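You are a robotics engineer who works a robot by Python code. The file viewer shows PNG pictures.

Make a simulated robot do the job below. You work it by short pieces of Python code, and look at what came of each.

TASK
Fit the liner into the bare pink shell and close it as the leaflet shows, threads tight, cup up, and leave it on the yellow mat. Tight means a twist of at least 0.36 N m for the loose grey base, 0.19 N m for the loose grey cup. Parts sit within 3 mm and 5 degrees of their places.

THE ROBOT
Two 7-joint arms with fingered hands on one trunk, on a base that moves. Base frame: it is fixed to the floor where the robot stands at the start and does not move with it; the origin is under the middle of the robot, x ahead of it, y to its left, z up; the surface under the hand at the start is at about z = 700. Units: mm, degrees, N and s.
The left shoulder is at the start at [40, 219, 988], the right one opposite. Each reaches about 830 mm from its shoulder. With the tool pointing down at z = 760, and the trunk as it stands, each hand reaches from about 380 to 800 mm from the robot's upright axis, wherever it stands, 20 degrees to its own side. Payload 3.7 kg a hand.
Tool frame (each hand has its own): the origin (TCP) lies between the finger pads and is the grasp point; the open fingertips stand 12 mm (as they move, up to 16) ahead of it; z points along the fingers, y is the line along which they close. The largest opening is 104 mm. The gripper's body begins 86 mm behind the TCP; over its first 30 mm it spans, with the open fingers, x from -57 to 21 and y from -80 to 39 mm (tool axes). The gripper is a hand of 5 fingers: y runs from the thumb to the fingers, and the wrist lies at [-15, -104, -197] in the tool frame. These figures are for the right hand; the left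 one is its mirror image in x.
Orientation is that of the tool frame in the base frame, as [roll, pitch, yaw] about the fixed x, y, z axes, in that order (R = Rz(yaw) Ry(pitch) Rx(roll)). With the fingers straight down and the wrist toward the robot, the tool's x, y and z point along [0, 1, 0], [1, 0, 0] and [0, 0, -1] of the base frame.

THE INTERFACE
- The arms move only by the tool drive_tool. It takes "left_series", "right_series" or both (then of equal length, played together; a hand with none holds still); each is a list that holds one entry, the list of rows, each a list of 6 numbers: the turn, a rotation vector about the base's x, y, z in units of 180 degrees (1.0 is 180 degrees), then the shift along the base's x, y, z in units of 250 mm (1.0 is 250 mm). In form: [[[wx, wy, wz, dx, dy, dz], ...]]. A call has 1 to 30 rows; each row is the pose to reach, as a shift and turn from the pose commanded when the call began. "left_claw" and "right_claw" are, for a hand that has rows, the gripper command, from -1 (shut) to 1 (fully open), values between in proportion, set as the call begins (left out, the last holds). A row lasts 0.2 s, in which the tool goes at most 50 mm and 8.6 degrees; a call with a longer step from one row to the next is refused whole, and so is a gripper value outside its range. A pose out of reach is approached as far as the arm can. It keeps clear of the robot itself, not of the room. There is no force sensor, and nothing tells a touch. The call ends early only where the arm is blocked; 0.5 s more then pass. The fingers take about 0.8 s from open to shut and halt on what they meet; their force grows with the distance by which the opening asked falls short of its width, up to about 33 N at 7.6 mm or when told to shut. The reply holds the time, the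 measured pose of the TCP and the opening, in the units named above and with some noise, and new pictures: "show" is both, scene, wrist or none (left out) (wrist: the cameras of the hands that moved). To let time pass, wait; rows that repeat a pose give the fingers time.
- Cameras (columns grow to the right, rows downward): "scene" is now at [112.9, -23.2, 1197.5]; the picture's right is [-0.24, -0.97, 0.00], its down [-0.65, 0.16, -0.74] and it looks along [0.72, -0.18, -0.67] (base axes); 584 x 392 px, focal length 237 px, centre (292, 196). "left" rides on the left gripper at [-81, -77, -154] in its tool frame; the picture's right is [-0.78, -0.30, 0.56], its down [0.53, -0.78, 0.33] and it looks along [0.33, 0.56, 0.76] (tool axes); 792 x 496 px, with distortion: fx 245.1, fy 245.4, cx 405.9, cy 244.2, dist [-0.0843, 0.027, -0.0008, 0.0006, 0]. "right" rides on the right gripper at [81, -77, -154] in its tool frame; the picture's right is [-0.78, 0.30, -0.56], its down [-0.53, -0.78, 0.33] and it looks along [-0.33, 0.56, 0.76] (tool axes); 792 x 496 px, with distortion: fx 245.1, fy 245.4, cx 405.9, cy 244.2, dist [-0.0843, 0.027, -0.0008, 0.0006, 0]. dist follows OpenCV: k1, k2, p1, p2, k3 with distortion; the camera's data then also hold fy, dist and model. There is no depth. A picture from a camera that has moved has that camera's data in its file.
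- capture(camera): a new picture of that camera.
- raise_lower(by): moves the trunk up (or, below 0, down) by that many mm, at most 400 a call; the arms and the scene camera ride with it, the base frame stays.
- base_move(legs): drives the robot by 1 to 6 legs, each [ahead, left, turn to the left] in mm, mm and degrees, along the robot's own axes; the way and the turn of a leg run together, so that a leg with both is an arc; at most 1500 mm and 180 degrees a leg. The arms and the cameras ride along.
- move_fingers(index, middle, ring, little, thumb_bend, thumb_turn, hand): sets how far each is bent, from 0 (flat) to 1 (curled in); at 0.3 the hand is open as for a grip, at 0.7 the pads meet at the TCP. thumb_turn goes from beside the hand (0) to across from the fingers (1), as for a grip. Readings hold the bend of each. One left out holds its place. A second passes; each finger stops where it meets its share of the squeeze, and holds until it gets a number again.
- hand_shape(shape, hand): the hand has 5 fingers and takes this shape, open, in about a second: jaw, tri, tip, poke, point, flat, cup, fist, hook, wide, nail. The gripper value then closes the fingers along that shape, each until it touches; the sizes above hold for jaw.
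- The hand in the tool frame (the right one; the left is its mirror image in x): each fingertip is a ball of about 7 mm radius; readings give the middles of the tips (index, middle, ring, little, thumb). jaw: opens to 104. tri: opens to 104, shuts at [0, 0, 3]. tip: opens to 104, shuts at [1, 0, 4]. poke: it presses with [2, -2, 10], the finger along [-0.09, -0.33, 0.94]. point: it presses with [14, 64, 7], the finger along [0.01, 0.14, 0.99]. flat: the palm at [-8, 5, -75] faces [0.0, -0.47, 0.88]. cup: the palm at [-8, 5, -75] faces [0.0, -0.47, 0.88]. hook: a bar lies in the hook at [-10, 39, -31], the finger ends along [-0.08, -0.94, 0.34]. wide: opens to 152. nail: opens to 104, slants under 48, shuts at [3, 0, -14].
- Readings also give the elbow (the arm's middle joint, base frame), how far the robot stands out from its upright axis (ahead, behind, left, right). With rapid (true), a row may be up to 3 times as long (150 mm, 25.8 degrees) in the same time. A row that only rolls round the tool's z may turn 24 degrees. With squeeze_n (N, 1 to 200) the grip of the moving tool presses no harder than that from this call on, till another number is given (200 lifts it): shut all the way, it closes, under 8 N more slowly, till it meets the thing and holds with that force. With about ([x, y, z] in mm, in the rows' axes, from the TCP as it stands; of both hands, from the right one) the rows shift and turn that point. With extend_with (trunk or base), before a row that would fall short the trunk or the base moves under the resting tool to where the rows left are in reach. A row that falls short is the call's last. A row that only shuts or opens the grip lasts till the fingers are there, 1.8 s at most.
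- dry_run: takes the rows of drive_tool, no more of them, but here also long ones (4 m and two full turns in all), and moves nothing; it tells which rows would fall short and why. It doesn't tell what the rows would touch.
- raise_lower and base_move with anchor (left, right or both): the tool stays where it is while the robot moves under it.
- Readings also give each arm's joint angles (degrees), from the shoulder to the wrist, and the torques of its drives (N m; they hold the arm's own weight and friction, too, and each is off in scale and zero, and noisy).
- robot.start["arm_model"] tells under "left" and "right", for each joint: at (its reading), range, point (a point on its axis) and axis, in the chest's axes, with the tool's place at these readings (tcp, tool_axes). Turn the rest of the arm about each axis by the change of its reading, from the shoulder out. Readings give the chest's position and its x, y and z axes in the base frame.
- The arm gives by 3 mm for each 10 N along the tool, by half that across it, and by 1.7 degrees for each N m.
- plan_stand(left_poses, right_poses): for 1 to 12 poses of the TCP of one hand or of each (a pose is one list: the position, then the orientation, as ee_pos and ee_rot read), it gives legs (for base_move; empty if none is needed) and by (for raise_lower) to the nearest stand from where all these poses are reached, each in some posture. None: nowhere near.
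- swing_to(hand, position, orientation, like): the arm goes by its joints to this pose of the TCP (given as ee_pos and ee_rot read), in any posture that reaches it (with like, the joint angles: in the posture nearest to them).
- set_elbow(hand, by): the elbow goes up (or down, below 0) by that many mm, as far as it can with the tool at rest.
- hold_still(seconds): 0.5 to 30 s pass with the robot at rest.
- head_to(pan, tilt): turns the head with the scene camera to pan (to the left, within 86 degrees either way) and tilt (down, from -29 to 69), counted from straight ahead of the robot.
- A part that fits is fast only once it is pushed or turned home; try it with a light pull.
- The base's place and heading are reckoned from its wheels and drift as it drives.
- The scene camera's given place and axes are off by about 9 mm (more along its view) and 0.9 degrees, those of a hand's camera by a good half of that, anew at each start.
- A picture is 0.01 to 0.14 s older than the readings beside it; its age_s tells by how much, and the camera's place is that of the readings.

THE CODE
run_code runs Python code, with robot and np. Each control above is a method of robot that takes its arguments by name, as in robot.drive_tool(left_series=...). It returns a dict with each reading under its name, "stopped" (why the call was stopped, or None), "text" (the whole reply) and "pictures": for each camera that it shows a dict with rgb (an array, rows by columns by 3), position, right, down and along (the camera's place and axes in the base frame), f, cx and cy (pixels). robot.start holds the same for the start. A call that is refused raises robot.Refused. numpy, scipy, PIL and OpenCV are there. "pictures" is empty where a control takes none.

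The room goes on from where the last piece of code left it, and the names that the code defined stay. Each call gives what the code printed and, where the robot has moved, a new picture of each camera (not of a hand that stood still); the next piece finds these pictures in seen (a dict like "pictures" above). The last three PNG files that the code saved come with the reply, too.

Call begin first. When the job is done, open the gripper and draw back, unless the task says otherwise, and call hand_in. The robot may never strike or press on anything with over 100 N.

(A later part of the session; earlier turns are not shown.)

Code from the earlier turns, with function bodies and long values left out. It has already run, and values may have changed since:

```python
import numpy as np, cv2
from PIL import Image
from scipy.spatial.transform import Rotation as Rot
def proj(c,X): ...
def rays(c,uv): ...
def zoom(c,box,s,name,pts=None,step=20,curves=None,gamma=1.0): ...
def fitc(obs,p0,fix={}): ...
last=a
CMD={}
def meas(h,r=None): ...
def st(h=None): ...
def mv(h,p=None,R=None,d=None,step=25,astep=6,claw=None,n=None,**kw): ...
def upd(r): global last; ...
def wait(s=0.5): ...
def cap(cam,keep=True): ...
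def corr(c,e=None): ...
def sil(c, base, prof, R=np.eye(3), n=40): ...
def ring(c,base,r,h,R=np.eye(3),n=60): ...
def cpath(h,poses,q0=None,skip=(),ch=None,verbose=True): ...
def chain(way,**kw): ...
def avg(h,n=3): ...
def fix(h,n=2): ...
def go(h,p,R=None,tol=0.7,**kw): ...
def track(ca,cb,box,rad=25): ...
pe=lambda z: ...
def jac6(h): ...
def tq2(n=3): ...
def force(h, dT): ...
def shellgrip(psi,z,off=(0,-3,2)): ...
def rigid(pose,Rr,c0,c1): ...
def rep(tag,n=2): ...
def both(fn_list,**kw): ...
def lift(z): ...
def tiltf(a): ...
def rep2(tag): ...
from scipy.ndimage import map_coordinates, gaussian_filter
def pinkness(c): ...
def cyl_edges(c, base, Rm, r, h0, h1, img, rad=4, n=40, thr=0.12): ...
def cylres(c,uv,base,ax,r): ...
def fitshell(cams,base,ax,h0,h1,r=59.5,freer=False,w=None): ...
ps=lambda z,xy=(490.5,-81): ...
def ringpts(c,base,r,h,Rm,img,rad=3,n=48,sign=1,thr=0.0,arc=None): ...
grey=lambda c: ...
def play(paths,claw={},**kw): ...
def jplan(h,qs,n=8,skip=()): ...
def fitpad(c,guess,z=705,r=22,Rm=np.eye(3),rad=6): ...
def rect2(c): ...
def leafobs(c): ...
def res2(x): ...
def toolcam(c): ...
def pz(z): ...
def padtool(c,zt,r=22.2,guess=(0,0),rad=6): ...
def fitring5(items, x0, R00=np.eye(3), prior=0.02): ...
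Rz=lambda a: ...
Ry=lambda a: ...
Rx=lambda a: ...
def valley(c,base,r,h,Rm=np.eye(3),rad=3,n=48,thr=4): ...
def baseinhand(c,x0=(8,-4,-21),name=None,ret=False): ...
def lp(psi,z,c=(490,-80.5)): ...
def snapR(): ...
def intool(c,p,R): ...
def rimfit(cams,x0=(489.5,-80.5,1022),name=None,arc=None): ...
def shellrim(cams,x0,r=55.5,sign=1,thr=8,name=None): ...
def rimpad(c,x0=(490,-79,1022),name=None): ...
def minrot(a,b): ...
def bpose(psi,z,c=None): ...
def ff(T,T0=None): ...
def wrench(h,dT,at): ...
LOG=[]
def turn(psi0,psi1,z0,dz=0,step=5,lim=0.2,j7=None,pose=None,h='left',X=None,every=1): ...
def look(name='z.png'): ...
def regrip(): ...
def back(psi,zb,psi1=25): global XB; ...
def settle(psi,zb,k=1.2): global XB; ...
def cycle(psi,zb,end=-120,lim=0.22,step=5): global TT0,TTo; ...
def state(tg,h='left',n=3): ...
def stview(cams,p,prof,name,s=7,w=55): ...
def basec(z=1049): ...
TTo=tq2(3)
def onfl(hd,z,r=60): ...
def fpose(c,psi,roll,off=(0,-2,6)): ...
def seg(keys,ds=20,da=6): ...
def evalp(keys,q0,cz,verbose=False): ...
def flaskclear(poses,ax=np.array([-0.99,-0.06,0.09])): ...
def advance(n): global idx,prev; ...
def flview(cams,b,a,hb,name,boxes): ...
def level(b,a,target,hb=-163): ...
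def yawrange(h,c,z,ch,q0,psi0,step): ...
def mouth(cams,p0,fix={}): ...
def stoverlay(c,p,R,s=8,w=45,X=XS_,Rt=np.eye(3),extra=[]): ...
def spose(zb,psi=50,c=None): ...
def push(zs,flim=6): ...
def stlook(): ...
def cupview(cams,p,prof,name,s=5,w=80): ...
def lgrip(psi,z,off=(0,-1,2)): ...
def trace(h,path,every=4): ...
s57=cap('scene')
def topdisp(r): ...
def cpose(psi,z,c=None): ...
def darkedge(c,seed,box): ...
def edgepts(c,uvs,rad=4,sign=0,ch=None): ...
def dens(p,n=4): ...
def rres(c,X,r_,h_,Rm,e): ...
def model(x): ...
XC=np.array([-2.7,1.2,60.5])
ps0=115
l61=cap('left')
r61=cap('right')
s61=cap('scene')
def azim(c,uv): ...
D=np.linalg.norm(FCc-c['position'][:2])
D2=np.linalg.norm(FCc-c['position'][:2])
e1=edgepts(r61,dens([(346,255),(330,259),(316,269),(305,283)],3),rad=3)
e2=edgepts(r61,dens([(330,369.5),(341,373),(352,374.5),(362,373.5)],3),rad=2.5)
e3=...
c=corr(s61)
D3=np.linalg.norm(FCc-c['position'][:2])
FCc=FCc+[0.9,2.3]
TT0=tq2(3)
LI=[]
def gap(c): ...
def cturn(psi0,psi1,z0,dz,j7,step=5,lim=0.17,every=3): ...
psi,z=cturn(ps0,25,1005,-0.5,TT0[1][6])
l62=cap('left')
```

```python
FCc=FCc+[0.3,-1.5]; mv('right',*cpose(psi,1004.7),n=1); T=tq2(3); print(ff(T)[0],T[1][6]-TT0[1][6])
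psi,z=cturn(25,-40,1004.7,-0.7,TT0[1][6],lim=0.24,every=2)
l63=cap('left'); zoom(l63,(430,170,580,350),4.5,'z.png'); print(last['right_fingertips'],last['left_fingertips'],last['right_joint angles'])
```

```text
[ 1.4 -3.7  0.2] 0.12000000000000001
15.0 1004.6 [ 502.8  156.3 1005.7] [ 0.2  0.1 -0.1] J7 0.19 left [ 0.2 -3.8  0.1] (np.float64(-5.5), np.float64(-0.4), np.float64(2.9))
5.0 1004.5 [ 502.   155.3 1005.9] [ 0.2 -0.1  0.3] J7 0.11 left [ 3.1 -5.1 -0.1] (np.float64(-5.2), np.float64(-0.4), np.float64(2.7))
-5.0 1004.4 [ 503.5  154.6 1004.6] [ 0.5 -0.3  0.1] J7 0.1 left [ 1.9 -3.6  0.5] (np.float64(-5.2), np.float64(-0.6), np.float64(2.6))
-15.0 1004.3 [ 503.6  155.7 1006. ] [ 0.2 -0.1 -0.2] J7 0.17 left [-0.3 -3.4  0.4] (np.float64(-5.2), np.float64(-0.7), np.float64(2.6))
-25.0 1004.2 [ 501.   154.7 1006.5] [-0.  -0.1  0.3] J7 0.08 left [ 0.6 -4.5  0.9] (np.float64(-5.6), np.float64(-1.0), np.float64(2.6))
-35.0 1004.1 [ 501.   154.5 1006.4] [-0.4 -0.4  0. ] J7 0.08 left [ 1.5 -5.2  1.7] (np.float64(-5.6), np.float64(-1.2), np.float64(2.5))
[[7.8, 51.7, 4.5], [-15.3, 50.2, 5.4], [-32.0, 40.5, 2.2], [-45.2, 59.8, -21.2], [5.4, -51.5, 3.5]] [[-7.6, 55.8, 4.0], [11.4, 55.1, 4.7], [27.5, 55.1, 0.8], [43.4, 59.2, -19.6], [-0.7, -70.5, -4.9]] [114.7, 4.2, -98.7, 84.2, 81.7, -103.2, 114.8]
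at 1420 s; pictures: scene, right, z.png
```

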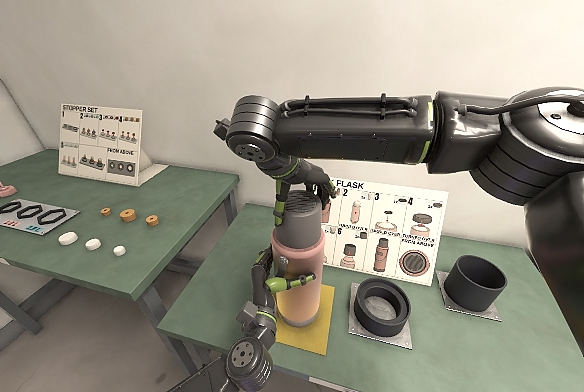

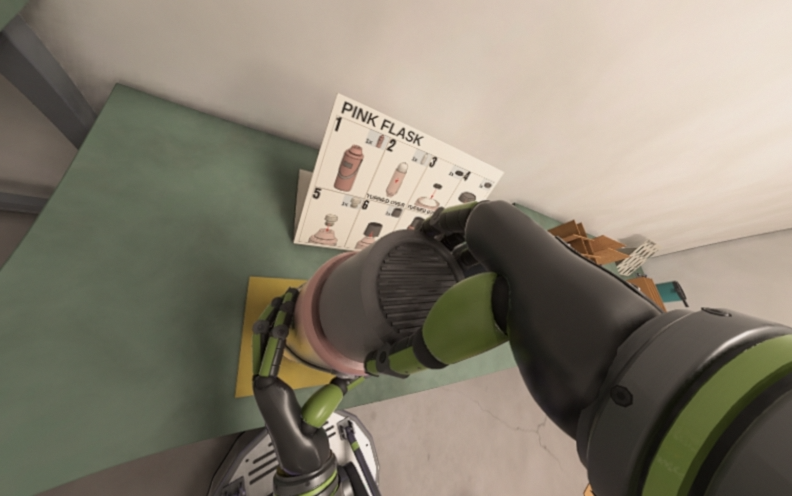

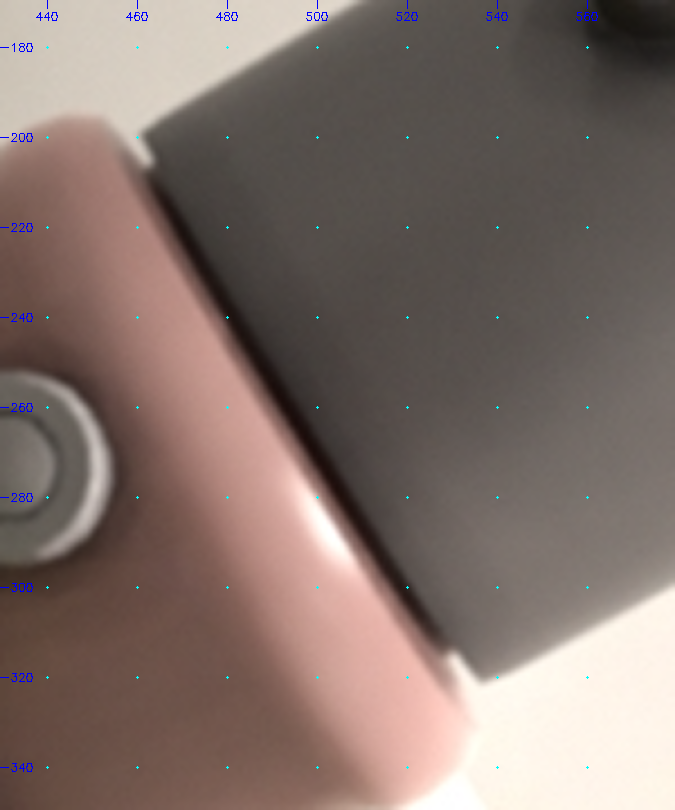

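```python
def cback(psi,zb,psi1=115):
    global XC
    mv('right',*cpose(psi,zb),n=1); mv('right',n=1,claw=0.75); XC=np.array([-4.5,0.0,60.0]); fix('right',1)
    path=[cpose(psi,zb+8),cpose(psi,zb+22)]+[cpose(p_,zb+28) for p_ in np.linspace(psi,psi1,int(abs(psi1-psi)/7)+2)[1:]]
    play({'right':path}); go('right',*cpose(psi1,zb+28))
    r=cap('right'); c=corr(r); p=np.r_[FCc,zb+75.5,38.2]
    for it in range(2):
        a=valley(c,(p[0],p[1],0),38.2,p[2],thr=4,rad=(4,2)[it],n=90); a=a[(a[:,1]<335)&(a[:,0]<425)]; p,rms=fitc([(c,a)],p,fix={3:38.2,2:p[2]})
    print('cup top at',p,round(rms,2),len(a),'gap',gap(cap('left'))); return r
def cgrip(psi,zb):
    global XC,TTo,TT0
    mv('right',*cpose(psi,zb),step=8); wait(0.5); TTo,E0,Er0=state(None,n=3); print('free errL',np.round(E0,2),'errR',np.round(Er0,2))
    mv('right',n=1,claw=0.48)
    upd(robot.move_fingers(hand='right',index=0.65,middle=0.65,ring=0.65,thumb_bend=0.65)); wait(0.5); print(last['right_width'],last['right_fingertips'])
    p,R=avg('right',2); e=p-CMD['right'][0]; T=tq2(2); print('closed',np.round(e,1),ff(T,TTo),np.round(T-TTo,2)[:,4:])
    pn=CMD['right'][0]+e*np.array([0.8,0.8,0.8]); Rn=CMD['right'][1]; XC=Rn.T@(np.r_[FCc,zb]-pn); mv('right',pn,Rn,n=1); TT0=tq2(3); print('XC',XC,ff(TT0,TTo),np.round(TT0-TTo,2)[:,4:])
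r64=cback(psi,1005.5); print(ff(tq2(2))[0],last['left_fingertips'])
```

```text
cup top at [ 504.12  154.01 1081.     38.2 ] 0.63 26 gap (np.float64(-6.0), np.float64(-2.0), np.float64(2.3))
[ 1. -2.  2.] [[-6.9, 55.1, 4.0], [10.5, 53.9, 4.7], [27.5, 55.1, 0.8], [43.4, 59.2, -19.6], [-0.6, -70.2, -5.1]]
at 1433 s; pictures: scene, right
```

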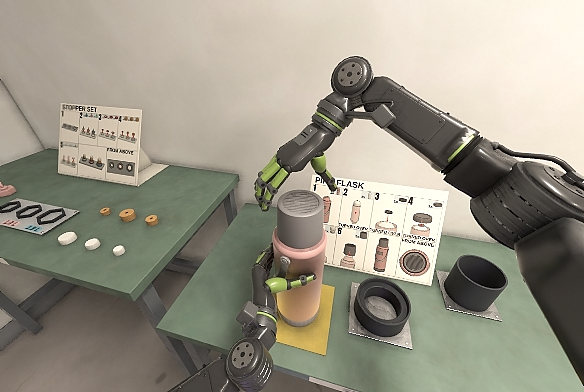

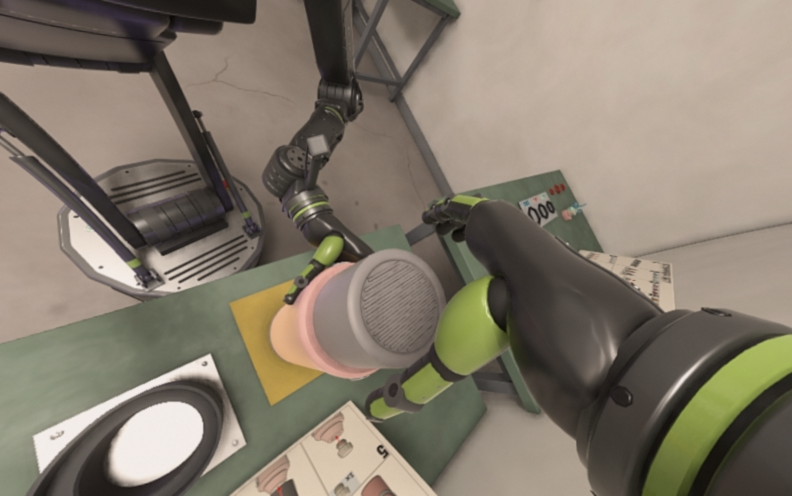

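```python
FCc=np.array([503.2,154.6]); cgrip(115,1005.3)
psi,z=cturn(115,-40,1005.3,-1.2,TT0[1][6],lim=0.17,every=3)
l65=cap('left'); zoom(l65,(430,170,580,350),4.5,'z.png'); print(last['right_fingertips'],last['left_fingertips'],last['right_joint angles'])
```

```text
free errL [ 0.3  -0.55 -0.28] errR [-0.17  0.14 -0.2 ]
86.8 [[10.0, 46.2, 5.2], [-13.3, 46.7, 5.5], [-30.8, 39.6, 2.0], [-44.1, 60.8, -22.2], [6.2, -56.3, 3.4]]
closed [-2.2  1.2  1.4] (array([0.6, 1.1, 0.2]), array([-1.7, -2.2, -2.7])) [[-0.08  0.27  0.02]
 [-0.22 -0.73  0.03]]
XC [-5.7  -1.62 61.12] (array([ 2.3,  0.8, -0.3]), array([-3. , -1.4, -1.5])) [[ 0.04  0.36  0.01]
 [ 0.18 -0.71  0.07]]
100.0 1005.2 [ 503.1  154.1 1006.1] [ 0.3 -0.4  0.2] J7 0.09 left [ 1.2  0.3 -0.2] (np.float64(-5.9), np.float64(-2.2), np.float64(2.1))
85.0 1005.1 [ 503.8  154.9 1006.3] [ 0.2 -0.   0.1] J7 0.05 left [ 2.6 -2.2  0.4] (np.float64(-6.1), np.float64(-2.8), np.float64(1.9))
70.0 1005.0 [ 504.1  154.4 1005.2] [ 0.1 -0.1  0.3] J7 0.04 left [ 0.5 -1.4  0.1] (np.float64(-6.1), np.float64(-3.1), np.float64(1.7))
55.0 1004.8 [ 503.9  153.6 1006.5] [ 0.  -0.3 -0.1] J7 0.14 left [-1.4 -0.7  0.1] (np.float64(-6.2), np.float64(-3.1), np.float64(1.8))
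40.0 1004.7 [ 504.2  153.4 1005.2] [ 0.  -0.5  0.2] J7 -0.01 left [ 1.2 -2.6 -0. ] (np.float64(-6.2), np.float64(-3.2), np.float64(1.7))
25.0 1004.6 [ 504.7  153.1 1006. ] [-0.1 -0.4 -0.1] J7 0.02 left [ 1.3 -2.9  0.3] (np.float64(-6.3), np.float64(-3.5), np.float64(1.6))
10.0 1004.5 [ 503.7  153.9 1005.5] [-0.  -0.3  0.3] J7 0.03 left [ 0.4 -3.   0.2] (np.float64(-6.2), np.float64(-3.4), np.float64(1.6))
-5.0 1004.4 [ 503.4  151.9 1005. ] [-0.2 -0.1  0. ] J7 0.0 left [-0.4 -2.8  0.6] (np.float64(-8.7), np.float64(-3.2), np.float64(3.1))
-20.0 1004.3 [ 503.8  152.4 1005.1] [-0.4 -0.1  0.2] J7 -0.07 left [ 0.1 -3.2  0.1] (np.float64(-8.6), np.float64(-3.2), np.float64(3.1))
-35.0 1004.1 [ 503.   153.8 1005.6] [-0.5  0.1  0.3] J7 0.06 left [ 0.7 -4.5  0. ] (np.float64(-8.4), np.float64(-3.1), np.float64(3.0))
[[10.0, 46.2, 5.2], [-13.3, 46.7, 5.5], [-32.2, 40.0, 1.7], [-44.1, 60.8, -22.2], [4.8, -55.2, 3.1]] [[-5.9, 54.4, 4.4], [10.5, 53.9, 4.7], [27.9, 53.4, 0.8], [43.4, 59.2, -19.6], [-0.6, -70.2, -5.1]] [113.4, 4.3, -97.5, 83.2, 80.0, -104.1, 113.7]
at 1463 s; pictures: scene, right, z.png
```

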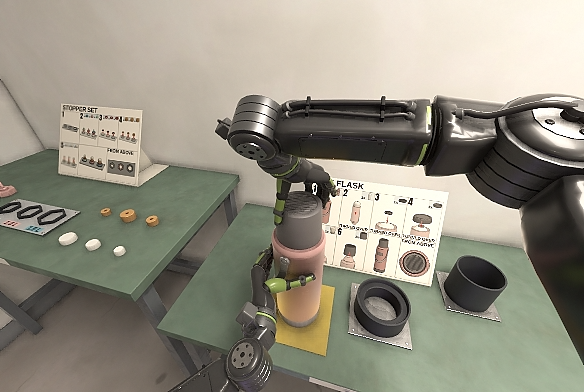

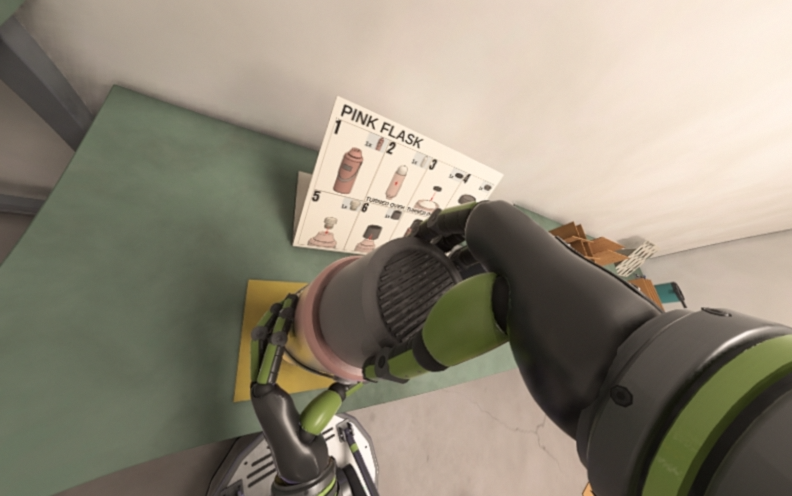

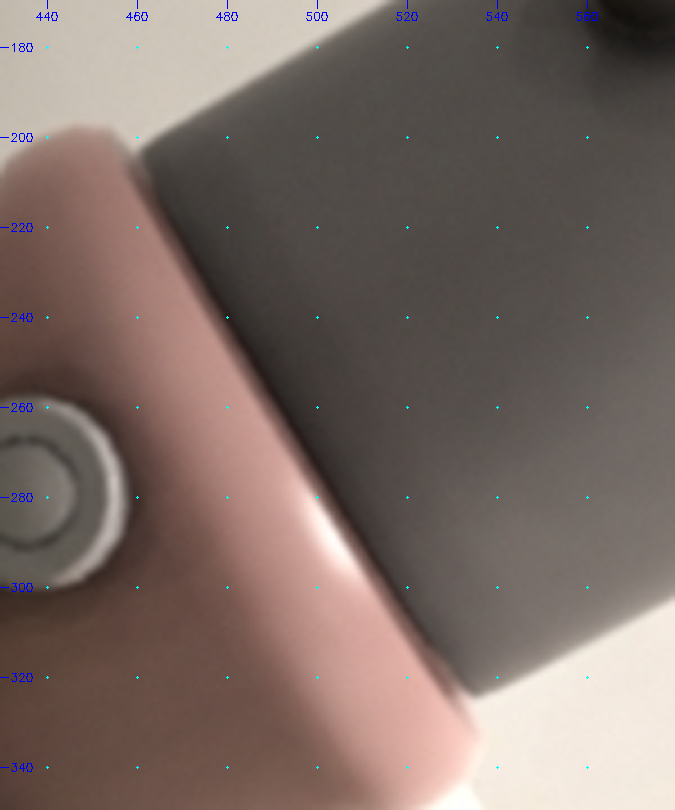

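```python
s66=cap('scene'); mv('left',n=1,claw=0.95); wait(0.5); fix('left',2); s67=cap('scene'); l67=cap('left'); r67=cap('right')
print(track(s66,s67,(275,235,325,275),6),track(s57,s67,(285,315,320,332),6)); st('right')
b2,a2,E=fitshell([corr(r67),corr(l67),corr(s67)],(502,153,865.4),(0,0,1),-120,110,r=59.7); print(b2+a2*63)
c=corr(l67); D=np.linalg.norm(FCc-c['position'][:2])
zoom(c,(250,150,640,460),3,'z.png',curves=[sil(c,(503,153.5,0),[(59.7,740),(59.7,985)]),sil(c,(503,153.5,0),[(50.5,1003),(48.4,1070)])])
```

```text
[-0.78  0.18  0.99] [0.95 0.16 0.94]
right pos [ 507.8  157.1 1066.3] rpy [179.6   0.1  50.1] w 86.5 err [-0.31 -0.83  1.08] [-0.33 -0.24  0.1 ] 
   q [113.5, 4.1, -97.5, 83.2, 80.1, -104.2, 113.9] tq [16.93, 2.36, 4.84, -2.23, -0.44, -0.04, -0.04] bend [0.4, 0.38, 0.44, 0.25, 0.35, 0.95] elbow [334.7, -70.6, 1266.4]
shell fit [504.07 153.53 865.4 ] [0. 0. 1.] r 59.7 [('right', 28, 0.87), ('left', 30, 0.29), ('scene', 43, 0.89)]
[504.31 153.56 928.4 ]
at 1466 s; pictures: scene, left, z.png
```

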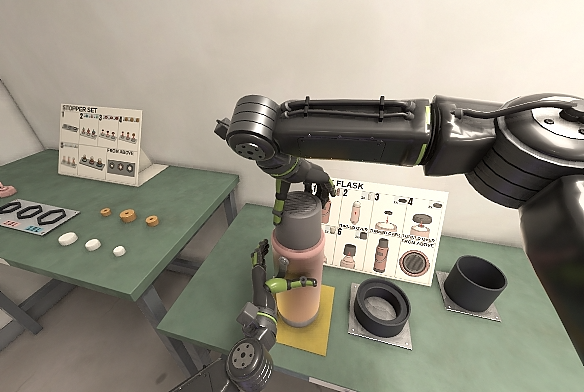

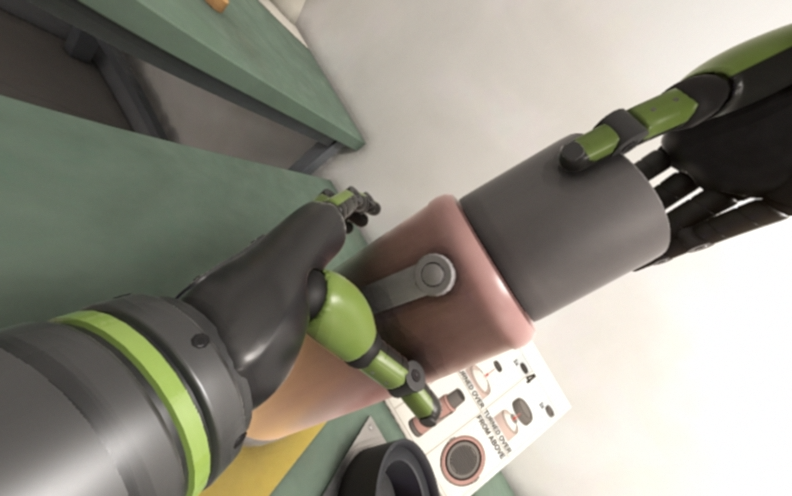

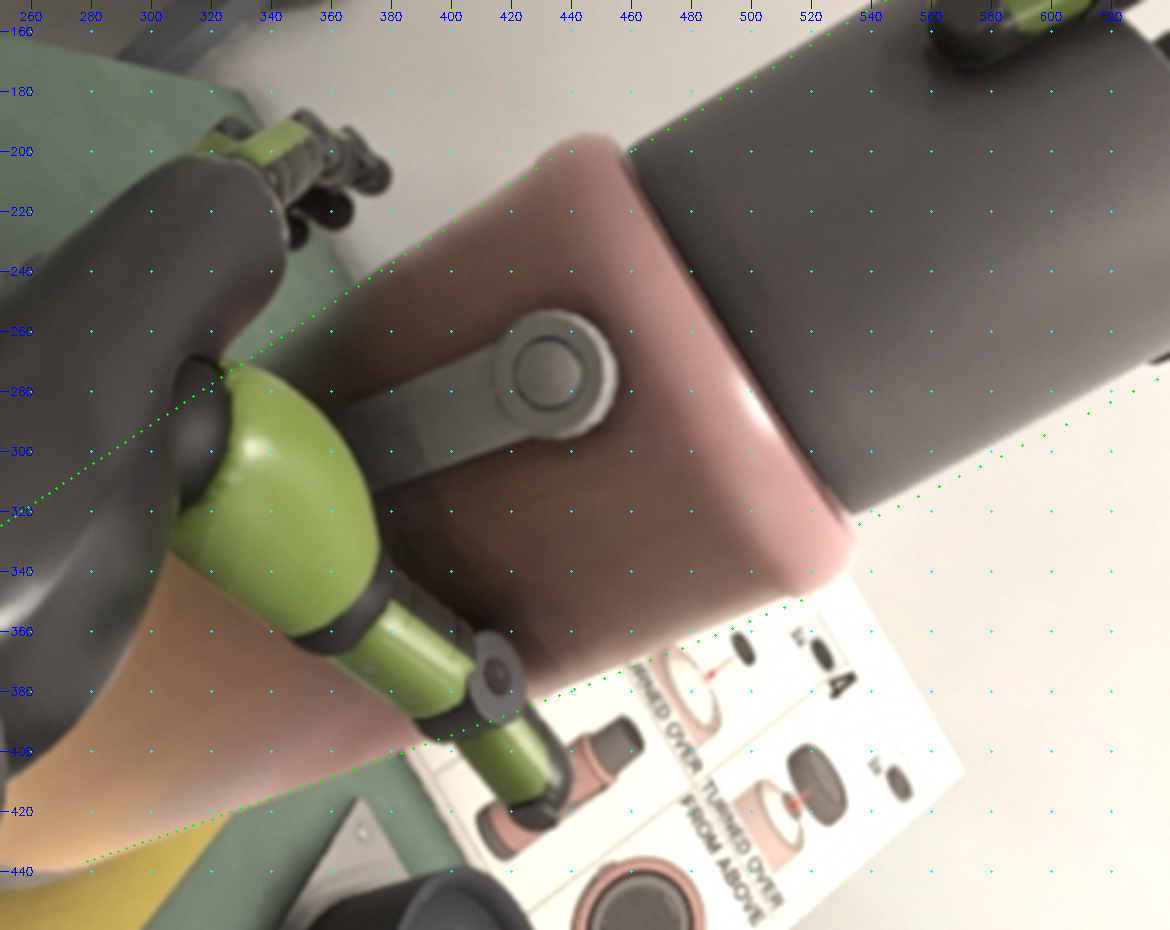

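```python
FC=np.array([504.0,154.3,0]); g=lgrip(-45,928,(0,-2,5)); TT=tq2(2)
mv('left',*g,step=4,astep=1); wait(0.5); st('left'); s=cap('scene'); print(track(s67,s,(275,225,325,262),6),ff(tq2(2),TT)[1])
mv('left',n=1,claw=0.8); mv('left',n=1,claw=-1,squeeze_n=7); wait(1); print(last['left_width'],last['left_fingertips'],last['left_bend'])
mv('left',n=1,claw=-1,squeeze_n=200); wait(1)
upd(robot.move_fingers(hand='left',little=last['left_bend'][3]-0.02)); print(last['left_width'],last['left_fingertips'],last['left_bend'])
s=cap('scene'); print(track(s67,s,(275,225,325,262),6),track(s67,s,(285,315,320,332),6),ff(tq2(2),TT)); st()
```

```text
left pos [502.1 158.2 929. ] rpy [ -87.6   89.5 -132.7] w 149.4 err [ 0.22 -1.05  1.  ] [-0.37  0.34 -0.1 ] 
   q [17.4, 21.1, -55.3, 113.3, 128.1, 54.0, -17.8] tq [8.1, 0.0, 3.98, 6.72, -0.94, 0.13, -0.16] bend [0.16, 0.17, 0.14, 0.04, 0.0, 1.0] elbow [137.2, 468.7, 858.6]
[ 0.06 -0.22  1.  ] [-1.7 -0.7  0.3]
123.4 [[-6.8, 63.7, 0.7], [9.5, 62.1, 0.9], [27.3, 61.4, -0.9], [43.1, 59.0, -19.6], [0.1, -75.1, -7.5]] [0.28, 0.29, 0.29, 0.28, 0.0, 1.0]
124.3 [[-5.8, 64.0, 0.0], [9.5, 62.1, 0.9], [27.3, 61.2, -0.1], [45.9, 61.3, -21.6], [0.1, -74.5, -8.4]] [0.28, 0.29, 0.29, 0.25, 0.0, 1.0]
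[0.26 0.13 0.99] [-0.47 -0.09  0.99] (array([ 0.5, -5.2, -0. ]), array([0.4, 2.3, 0.5]))
left pos [503.2 159.2 928.6] rpy [-113.4   89.6 -158. ] w 124.3 err [ 1.32 -0.05  0.6 ] [-0.15  0.37  0.4 ] 
   q [17.4, 21.1, -55.3, 113.3, 128.1, 54.2, -17.9] tq [7.28, -1.69, 1.47, 7.4, -0.68, -1.07, -0.22] bend [0.28, 0.29, 0.29, 0.26, 0.0, 1.0] elbow [136.5, 468.7, 860.8]
right pos [ 507.   157.1 1066.7] rpy [179.7   0.   49.9] w 86.6 err [-1.11 -0.83  1.48] [-0.19 -0.23 -0.1 ] 
   q [113.5, 4.3, -97.5, 83.3, 80.2, -104.2, 114.0] tq [17.25, 0.62, 5.54, -2.17, -0.46, 0.46, 0.1] bend [0.4, 0.38, 0.44, 0.25, 0.35, 0.95] elbow [334.8, -69.1, 1267.3]
at 1478 s; pictures: scene, left
```

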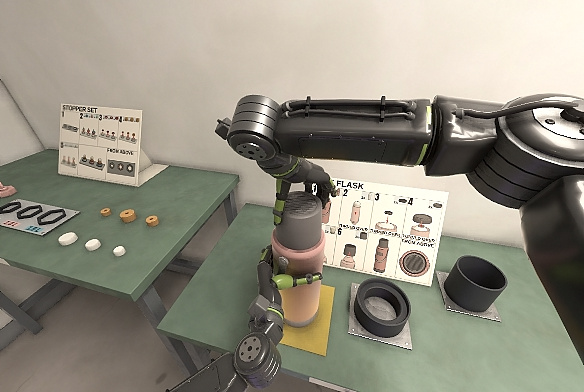

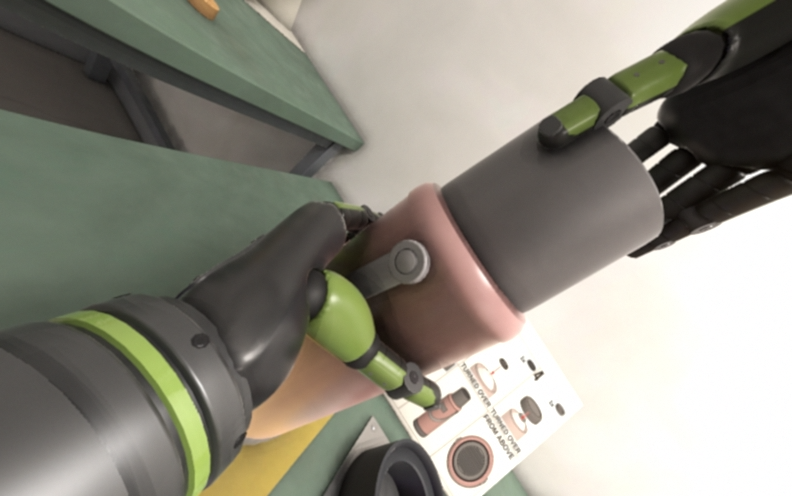

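```python
mv('left',n=1,claw=1.0); fix('left',1)
g=lgrip(-30,928,(0,-1,4)); way=[CMD['left'],lgrip(-45,928,(0,-1,16)),lgrip(-37,928,(0,-1,16)),lgrip(-30,928,(0,-1,16))]
cpath('left',chain(way+[g]),skip=('flask',)); play({'left':chain(way,step=5,astep=3)}); go('left',*way[-1]); TT=tq2(2)
mv('left',*g,step=4); wait(0.5); st('left'); s=cap('scene'); print(track(s67,s,(275,225,325,262),6),ff(tq2(2),TT)[1]); TT=tq2(2)
mv('left',n=1,claw=0.8); mv('left',n=1,claw=-1,squeeze_n=7); wait(1); print(last['left_width'],last['left_fingertips'],last['left_bend'])
mv('left',n=1,claw=-1,squeeze_n=200); wait(1)
upd(robot.move_fingers(hand='left',little=last['left_bend'][3]-0.02)); print(last['left_width'],last['left_fingertips'],last['left_bend'])
s=cap('scene'); print(track(s67,s,(275,225,325,262),6),track(s67,s,(285,315,320,332),6),ff(tq2(2),TT)); st()
```

```text
left end q [ 15.  10. -56. 108. 116.  68. -19.] margin (29, 4) ikerr 0.001 {'table': (76, 'upper'), 'flask': (55, 'wrist')}
left pos [499.5 157.6 929.1] rpy [-31.6  89.8 -61.6] w 151.4 err [-1.54  0.43  1.1 ] [-0.18 -0.1   0.  ] 
   q [14.1, 9.7, -55.5, 108.9, 115.5, 67.6, -19.4] tq [7.08, -2.35, 1.56, 6.96, -0.97, -0.14, -0.17] bend [0.14, 0.16, 0.13, 0.0, 0.0, 1.0] elbow [124.5, 407.6, 843.4]
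[-0.29  0.06  0.99] [0.1 0.1 0.4]
115.1 [[-6.0, 64.0, 1.1], [10.6, 61.2, 3.2], [27.7, 61.4, -0.1], [43.0, 62.9, -24.4], [-1.4, -68.6, -3.5]] [0.27, 0.29, 0.29, 0.21, 0.0, 0.97]
112.9 [[-6.1, 63.9, 0.0], [10.8, 62.9, 2.9], [26.1, 61.9, 0.3], [45.2, 63.5, -23.2], [-1.9, -62.6, 0.3]] [0.27, 0.28, 0.28, 0.21, 0.37, 0.96]
[ 0.45 -0.82  0.99] [ 2.85 -2.73  0.78] (array([ 5.3, -3.5,  0.1]), array([-3.2,  2.2,  0.3]))
left pos [496.4 159.3 929.3] rpy [ 14.6  89.7 -15.5] w 112.9 err [-4.64  2.13  1.3 ] [-0.08 -0.29 -0.1 ] 
   q [13.9, 10.0, -55.6, 109.1, 115.1, 67.7, -19.3] tq [7.96, -3.75, 1.81, 6.46, -0.68, -0.77, -0.1] bend [0.27, 0.28, 0.28, 0.21, 0.37, 0.96] elbow [122.8, 410.5, 839.0]
right pos [ 509.5  156.2 1065.6] rpy [179.5   0.   50.1] w 86.5 err [ 1.39 -1.73  0.38] [-0.32 -0.38  0.1 ] 
   q [113.5, 4.2, -97.6, 83.1, 79.9, -104.1, 113.8] tq [16.85, 0.0, 5.78, -1.8, 0.04, -0.04, 0.01] bend [0.39, 0.38, 0.44, 0.25, 0.35, 0.95] elbow [332.8, -70.2, 1267.8]
at 1498 s; pictures: scene, left
```

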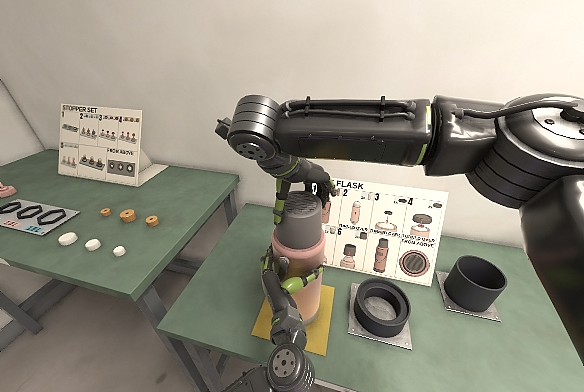

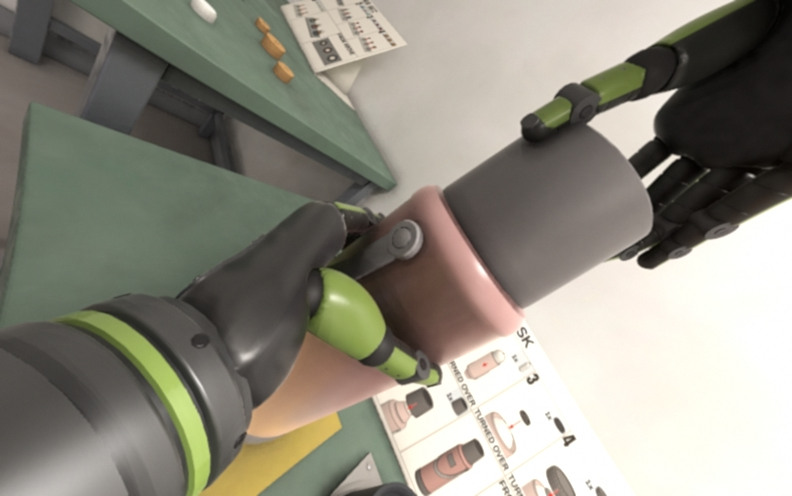

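```python
for it in range(3):
    mv('left',d=[-2.2,1.3,0],n=2); T=tq2(3); s=cap('scene'); print(ff(T,TT),track(s67,s,(275,225,325,262),6),np.round(meas('left')[0]-CMD['left'][0],1))
    if ff(T,TT)[0][0]<1.5: break
s68=cap('scene'); l68=cap('left'); r68=cap('right')
b2,a2,E=fitshell([corr(r68),corr(l68),corr(s68)],(504,154,865.4),(0,0,1),-120,110,r=59.7); print(np.degrees(a2[:2]))
Image.fromarray(np.hstack([zoom(c,(240,190,350,360),5,None) for c in (s67,s68)])).save('z.png')
```

```text
(array([-0.6, -1.6, -0.9]), array([-0.9,  2.1, -1.4])) [ 0.19 -0.28  0.99] [-3.7  0.9  0.8]
shell fit [500.73 154.09 865.4 ] [-0.03  0.02  1.  ] r 59.7 [('right', 40, 0.79), ('left', 24, 0.16), ('scene', 28, 0.83)]
[-1.62  1.13]
at 1500 s; pictures: scene, z.png
```

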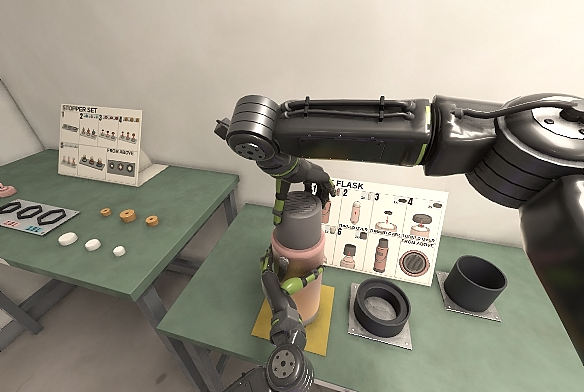

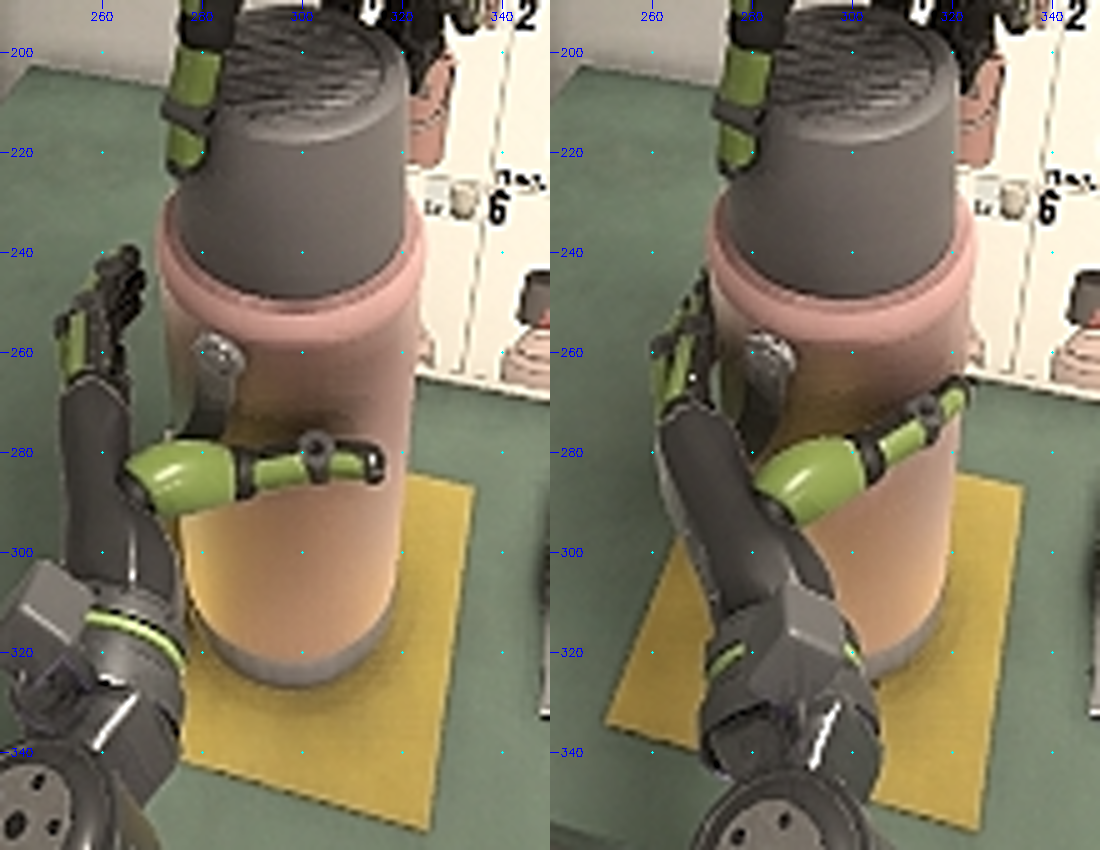

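```python
def gap(c): return ''
r69=cback(psi,1004.3); s=cap('scene'); print(track(s67,s,(275,235,325,262),6),last['left_fingertips'])
c=corr(r69); zoom(c,(290,220,470,400),5,'z2.png',curves=[ring(c,(*FCc,0),38.2,1079.8)])
```

```text
cup top at [ 505.51  153.2  1079.8    38.2 ] 0.59 32 gap 
[ 1.44 -1.13  0.94] [[-6.1, 63.9, 0.0], [10.5, 61.9, 3.0], [26.1, 61.9, 0.3], [44.6, 63.7, -22.7], [-0.7, -63.5, -0.1]]
at 1512 s; pictures: scene, right, z2.png
```

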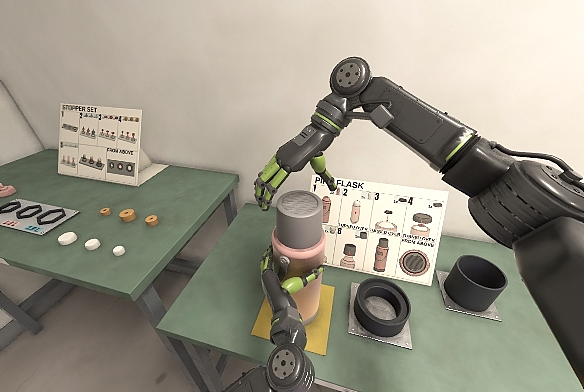

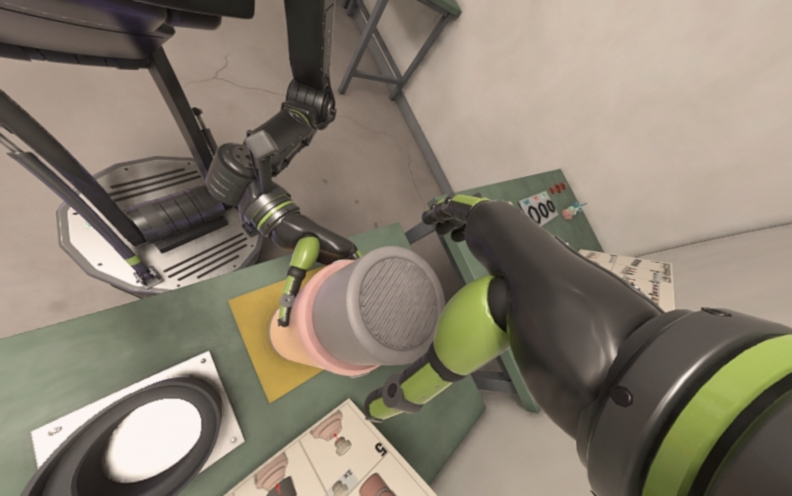

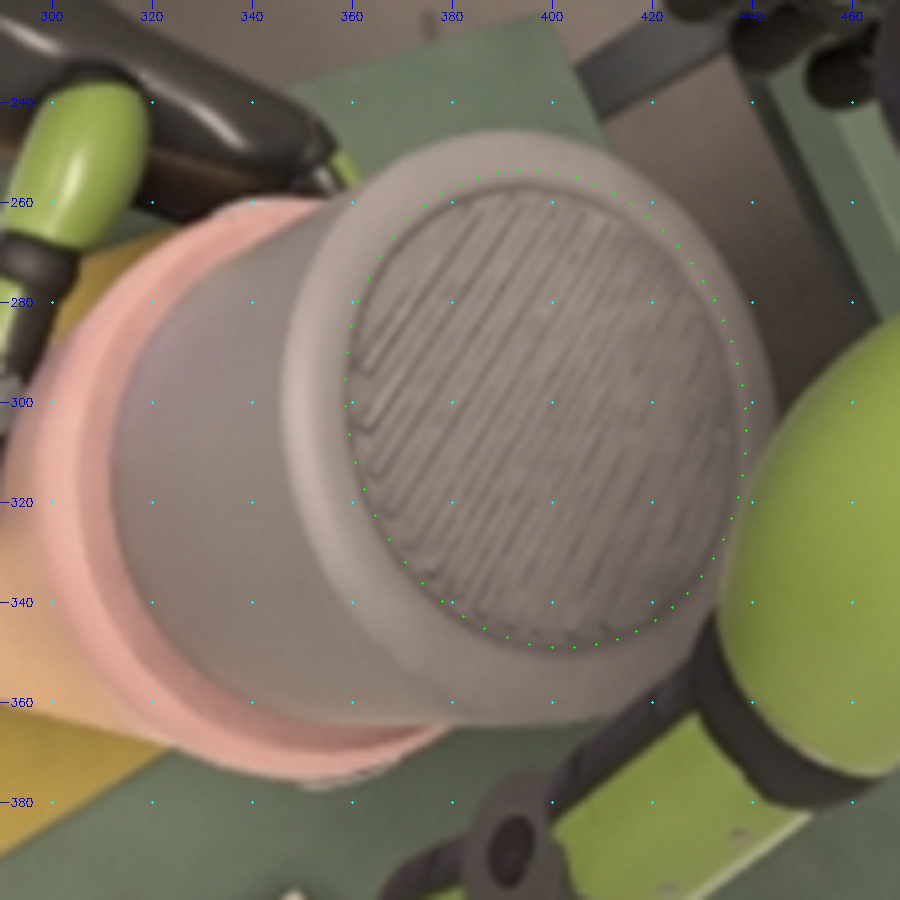

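```python
FCc=np.array([505.0,153.5]); cgrip(115,1004.2); rg0=cap('right'); lg0=cap('left')
psi,z=cturn(115,-35,1004.2,-0.6,TT0[1][6],step=3,lim=0.17,every=3)
l70=cap('left'); zoom(l70,(400,160,560,340),5,'z.png'); print(last['right_fingertips'],last['left_fingertips'],last['right_joint angles'])
```

```text
free errL [-0.01 -0.3  -0.  ] errR [-0.5  -0.12 -0.1 ]
89.1 [[6.2, 50.4, 4.0], [-12.3, 49.4, 5.8], [-31.3, 39.1, 3.2], [-44.1, 60.7, -22.6], [5.4, -53.8, 3.1]]
closed [2.6 3.3 2. ] (array([ 1.5,  1. , -0.1]), array([-2.6, -1.6, -2.8])) [[-0.02  0.23  0.  ]
 [-0.03 -0.74  0.08]]
XC [-1.51 -1.52 61.6 ] (array([-0.3, -2.1, -0.5]), array([0.8, 1.6, 1.1])) [[ 0.16 -0.41 -0.11]
 [ 0.15  0.45  0.06]]
106.0 1004.2 [ 506.   154.1 1005.5] [-0.4 -0.   0. ] J7 -0.01 left [ 0.8 -0.3  0.4] 
97.0 1004.1 [ 506.3  153.7 1005.4] [-0.4 -0.1 -0. ] J7 0.04 left [ 0.2 -0.   0.3] 
88.0 1004.1 [ 505.2  153.5 1005.4] [-0.3  0.3  0.2] J7 0.12 left [0.4 0.3 0.5] 
79.0 1004.1 [ 505.3  153.7 1005.4] [-0.2  0.2  0.4] J7 0.11 left [-1.7  1.   0.5] 
76.0 1004.0 [ 505.5  154.1 1005.3] [-0.1  0.   0.4] J7 0.18 left [-1.8  0.5  0.4] 
stop None
[[8.2, 48.0, 3.7], [-11.0, 48.9, 4.6], [-30.9, 38.4, 2.8], [-44.1, 60.7, -22.6], [1.8, -56.0, 3.0]] [[-6.0, 63.9, 1.1], [10.5, 61.9, 3.0], [26.1, 61.9, 0.3], [44.6, 63.7, -22.7], [-0.7, -63.5, -0.1]] [97.0, 25.1, -78.3, 83.6, 104.9, -69.8, -16.5]
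at 1530 s; pictures: scene, right, z.png
```

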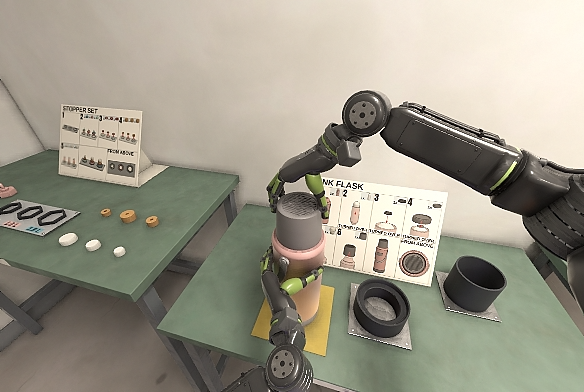

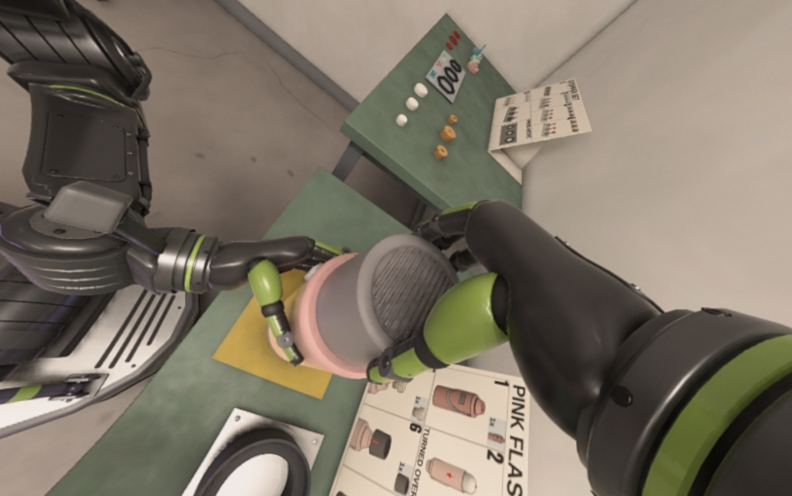

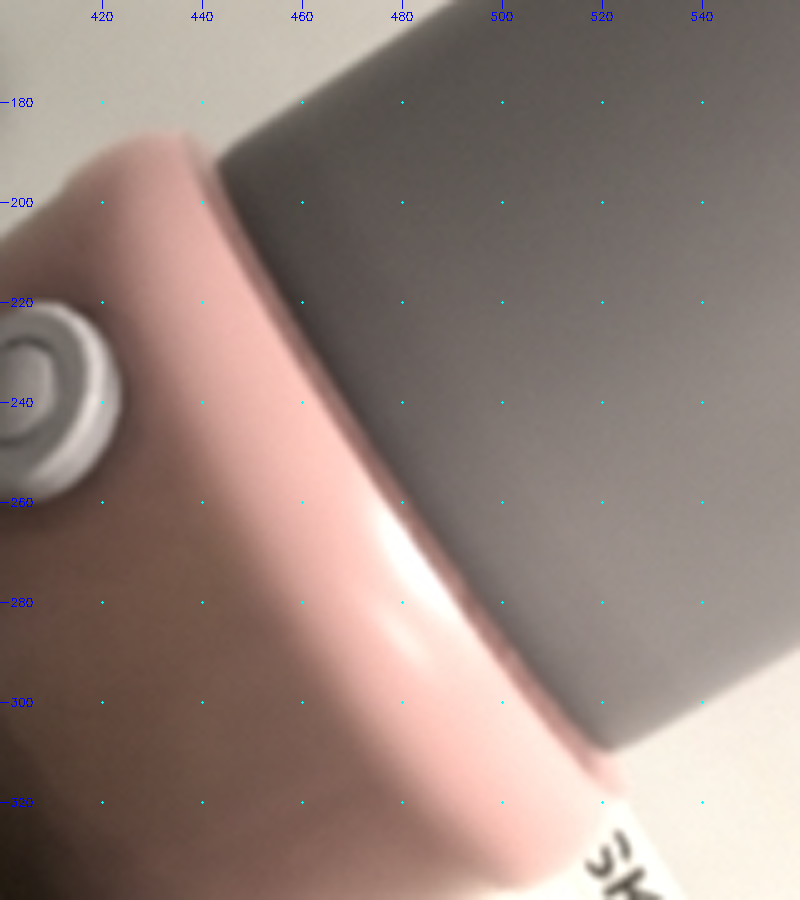

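```python
def ribangle(c):
    ct=toolcam(c); U,V=np.meshgrid(np.arange(-30,30,0.4),np.arange(-30,30,0.4)); X=np.c_[U.ravel()+XC[0],V.ravel()+XC[1],np.full(U.size,XC[2]-74.5)]
    uv=proj(ct,X).astype(np.float32).reshape(U.shape+(2,)); im=cv2.remap(c['rgb'].astype(np.float32).mean(2),uv[...,0],uv[...,1],cv2.INTER_CUBIC)
    m=((U**2+V**2)<30**2)&(uv[...,0]<420+np.clip(320-uv[...,1],0,60)*0.5)&(uv[...,1]<330); im=(im-cv2.GaussianBlur(im,(0,0),5))*m
    best=[]
    for a in np.arange(0,180,0.5):
        s_=U*np.cos(np.radians(a))+V*np.sin(np.radians(a)); b=np.round(s_/0.5).astype(int)+90
        best.append((np.sum(np.bincount(b.ravel(),im.ravel(),181)**2),a))
    return max(best)[1]
print('ribs',ribangle(rg0),ribangle(cap('right')))
for k in range(14):
    if k: psi-=3; mv('right',*cpose(psi,z),n=1)
    T,E,Er=state(None,n=4); r_=cap('right'); l_=cap('left'); d7=T[1][6]-TT0[1][6]
    print(psi,'J7',round(T[1][6]-TTo[1][6],2),round(d7,2),'errR',np.round(Er,2),'errL',np.round(E,2),'ribs',ribangle(r_),'pivot',np.round(track(lg0,l_,(385,215,428,265),10),1),last['right_fingertips'][4])
    if d7>0.33 or last['right_fingertips'][4][0]<-8: break
```

```text
ribs 15.0 13.0
76.0 J7 0.2 0.14 errR [-0.19  0.05  0.3 ] errL [ 0.04 -0.3  -0.5 ] ribs 13.0 pivot [ 0. -0.  1.] [1.8, -56.0, 3.0]
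73.0 J7 0.22 0.16 errR [-0.1   0.35  0.3 ] errL [-0.07 -0.39 -0.6 ] ribs 12.5 pivot [ 0.1 -0.   1. ] [1.8, -56.0, 3.0]
70.0 J7 0.26 0.2 errR [-0.12  0.26  0.5 ] errL [ 0.02 -0.3  -0.5 ] ribs 12.5 pivot [0.1 0.1 1. ] [1.2, -55.6, 2.9]
67.0 J7 0.28 0.22 errR [-0.03  0.45  0.7 ] errL [ 0.03 -0.3  -0.6 ] ribs 12.0 pivot [0.2 0.1 1. ] [1.2, -55.6, 2.9]
64.0 J7 0.4 0.34 errR [0.08 0.4  1.13] errL [-0.14 -0.32 -0.85] ribs 9.5 pivot [ 0.4 -0.1  1. ] [-1.4, -56.2, 1.9]
at 1543 s; pictures: scene, right
```

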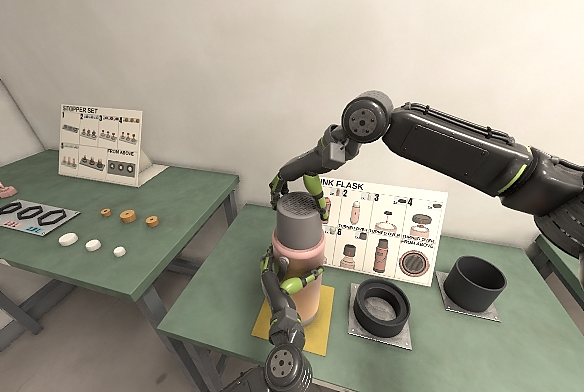

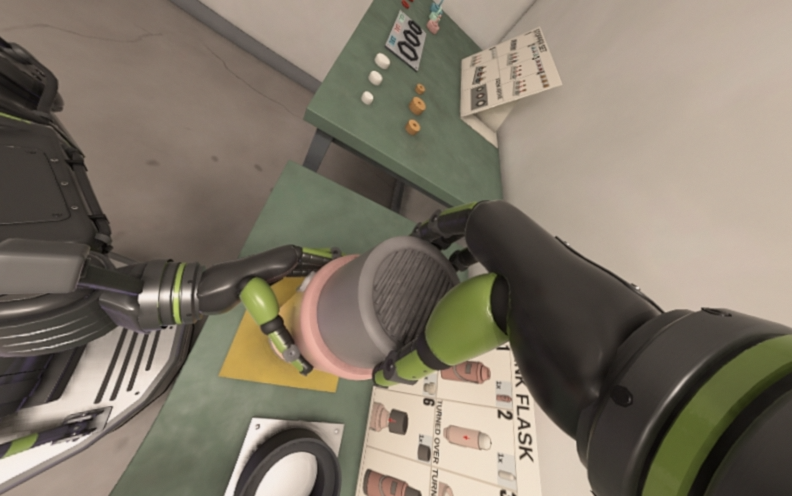

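```python
for k in range(3):
    psi+=2; mv('right',*cpose(psi,z),n=1); T,E,Er=state(None,n=3); r_=cap('right'); print(psi,'J7',round(T[1][6]-TTo[1][6],2),'errR',np.round(Er,2),'errL',np.round(E,2),'ribs',ribangle(r_))
    if T[1][6]-TTo[1][6]<0.14: break
Ta=tq2(2); la=cap('left')
for dz in (2,4):
    mv('right',*cpose(psi,z+dz),n=1); T=tq2(2); lb=cap('left'); print(dz,ff(T,Ta),np.round(track(la,lb,(435,175,470,215),6),2),np.round(track(la,lb,(385,215,428,265),6),2))
Image.fromarray(np.hstack([zoom(c,(420,170,540,330),5,None) for c in (la,lb)])).save('z.png')
mv('right',*cpose(psi,z+0.8),n=2); mv('right',n=1,claw=0.8); wait(0.5); fix('right',1); mv('right',d=[0,0,45],step=8); wait(0.5)
r71=cap('right'); l71=cap('left'); s71=cap('scene'); print(last['left_fingertips'])
```

```text
66.0 J7 0.24 errR [0.03 0.31 0.7 ] errL [-0.15 -0.37 -0.8 ] ribs 11.0
68.0 J7 0.21 errR [0.02 0.32 0.1 ] errL [-0.1  -0.28 -0.4 ] ribs 12.0
70.0 J7 0.13 errR [-0.09  0.24  0.  ] errL [ 0.01 -0.4  -0.  ] ribs 13.5
2 (array([-0.1, -0.7, -0.4]), array([1.1, 1.3, 4.6])) [-0.08 -0.12  1.  ] [ 0.01 -0.03  1.  ]
4 (array([-1.4,  0.2, -1.2]), array([2. , 0.8, 9. ])) [-0.12 -0.2   1.  ] [-0.   -0.07  1.  ]
[[-6.0, 63.9, 1.1], [10.5, 61.9, 3.0], [26.5, 60.4, 0.2], [44.6, 63.7, -22.7], [-0.7, -63.5, -0.1]]
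at 1558 s; pictures: scene, right, z.png
```

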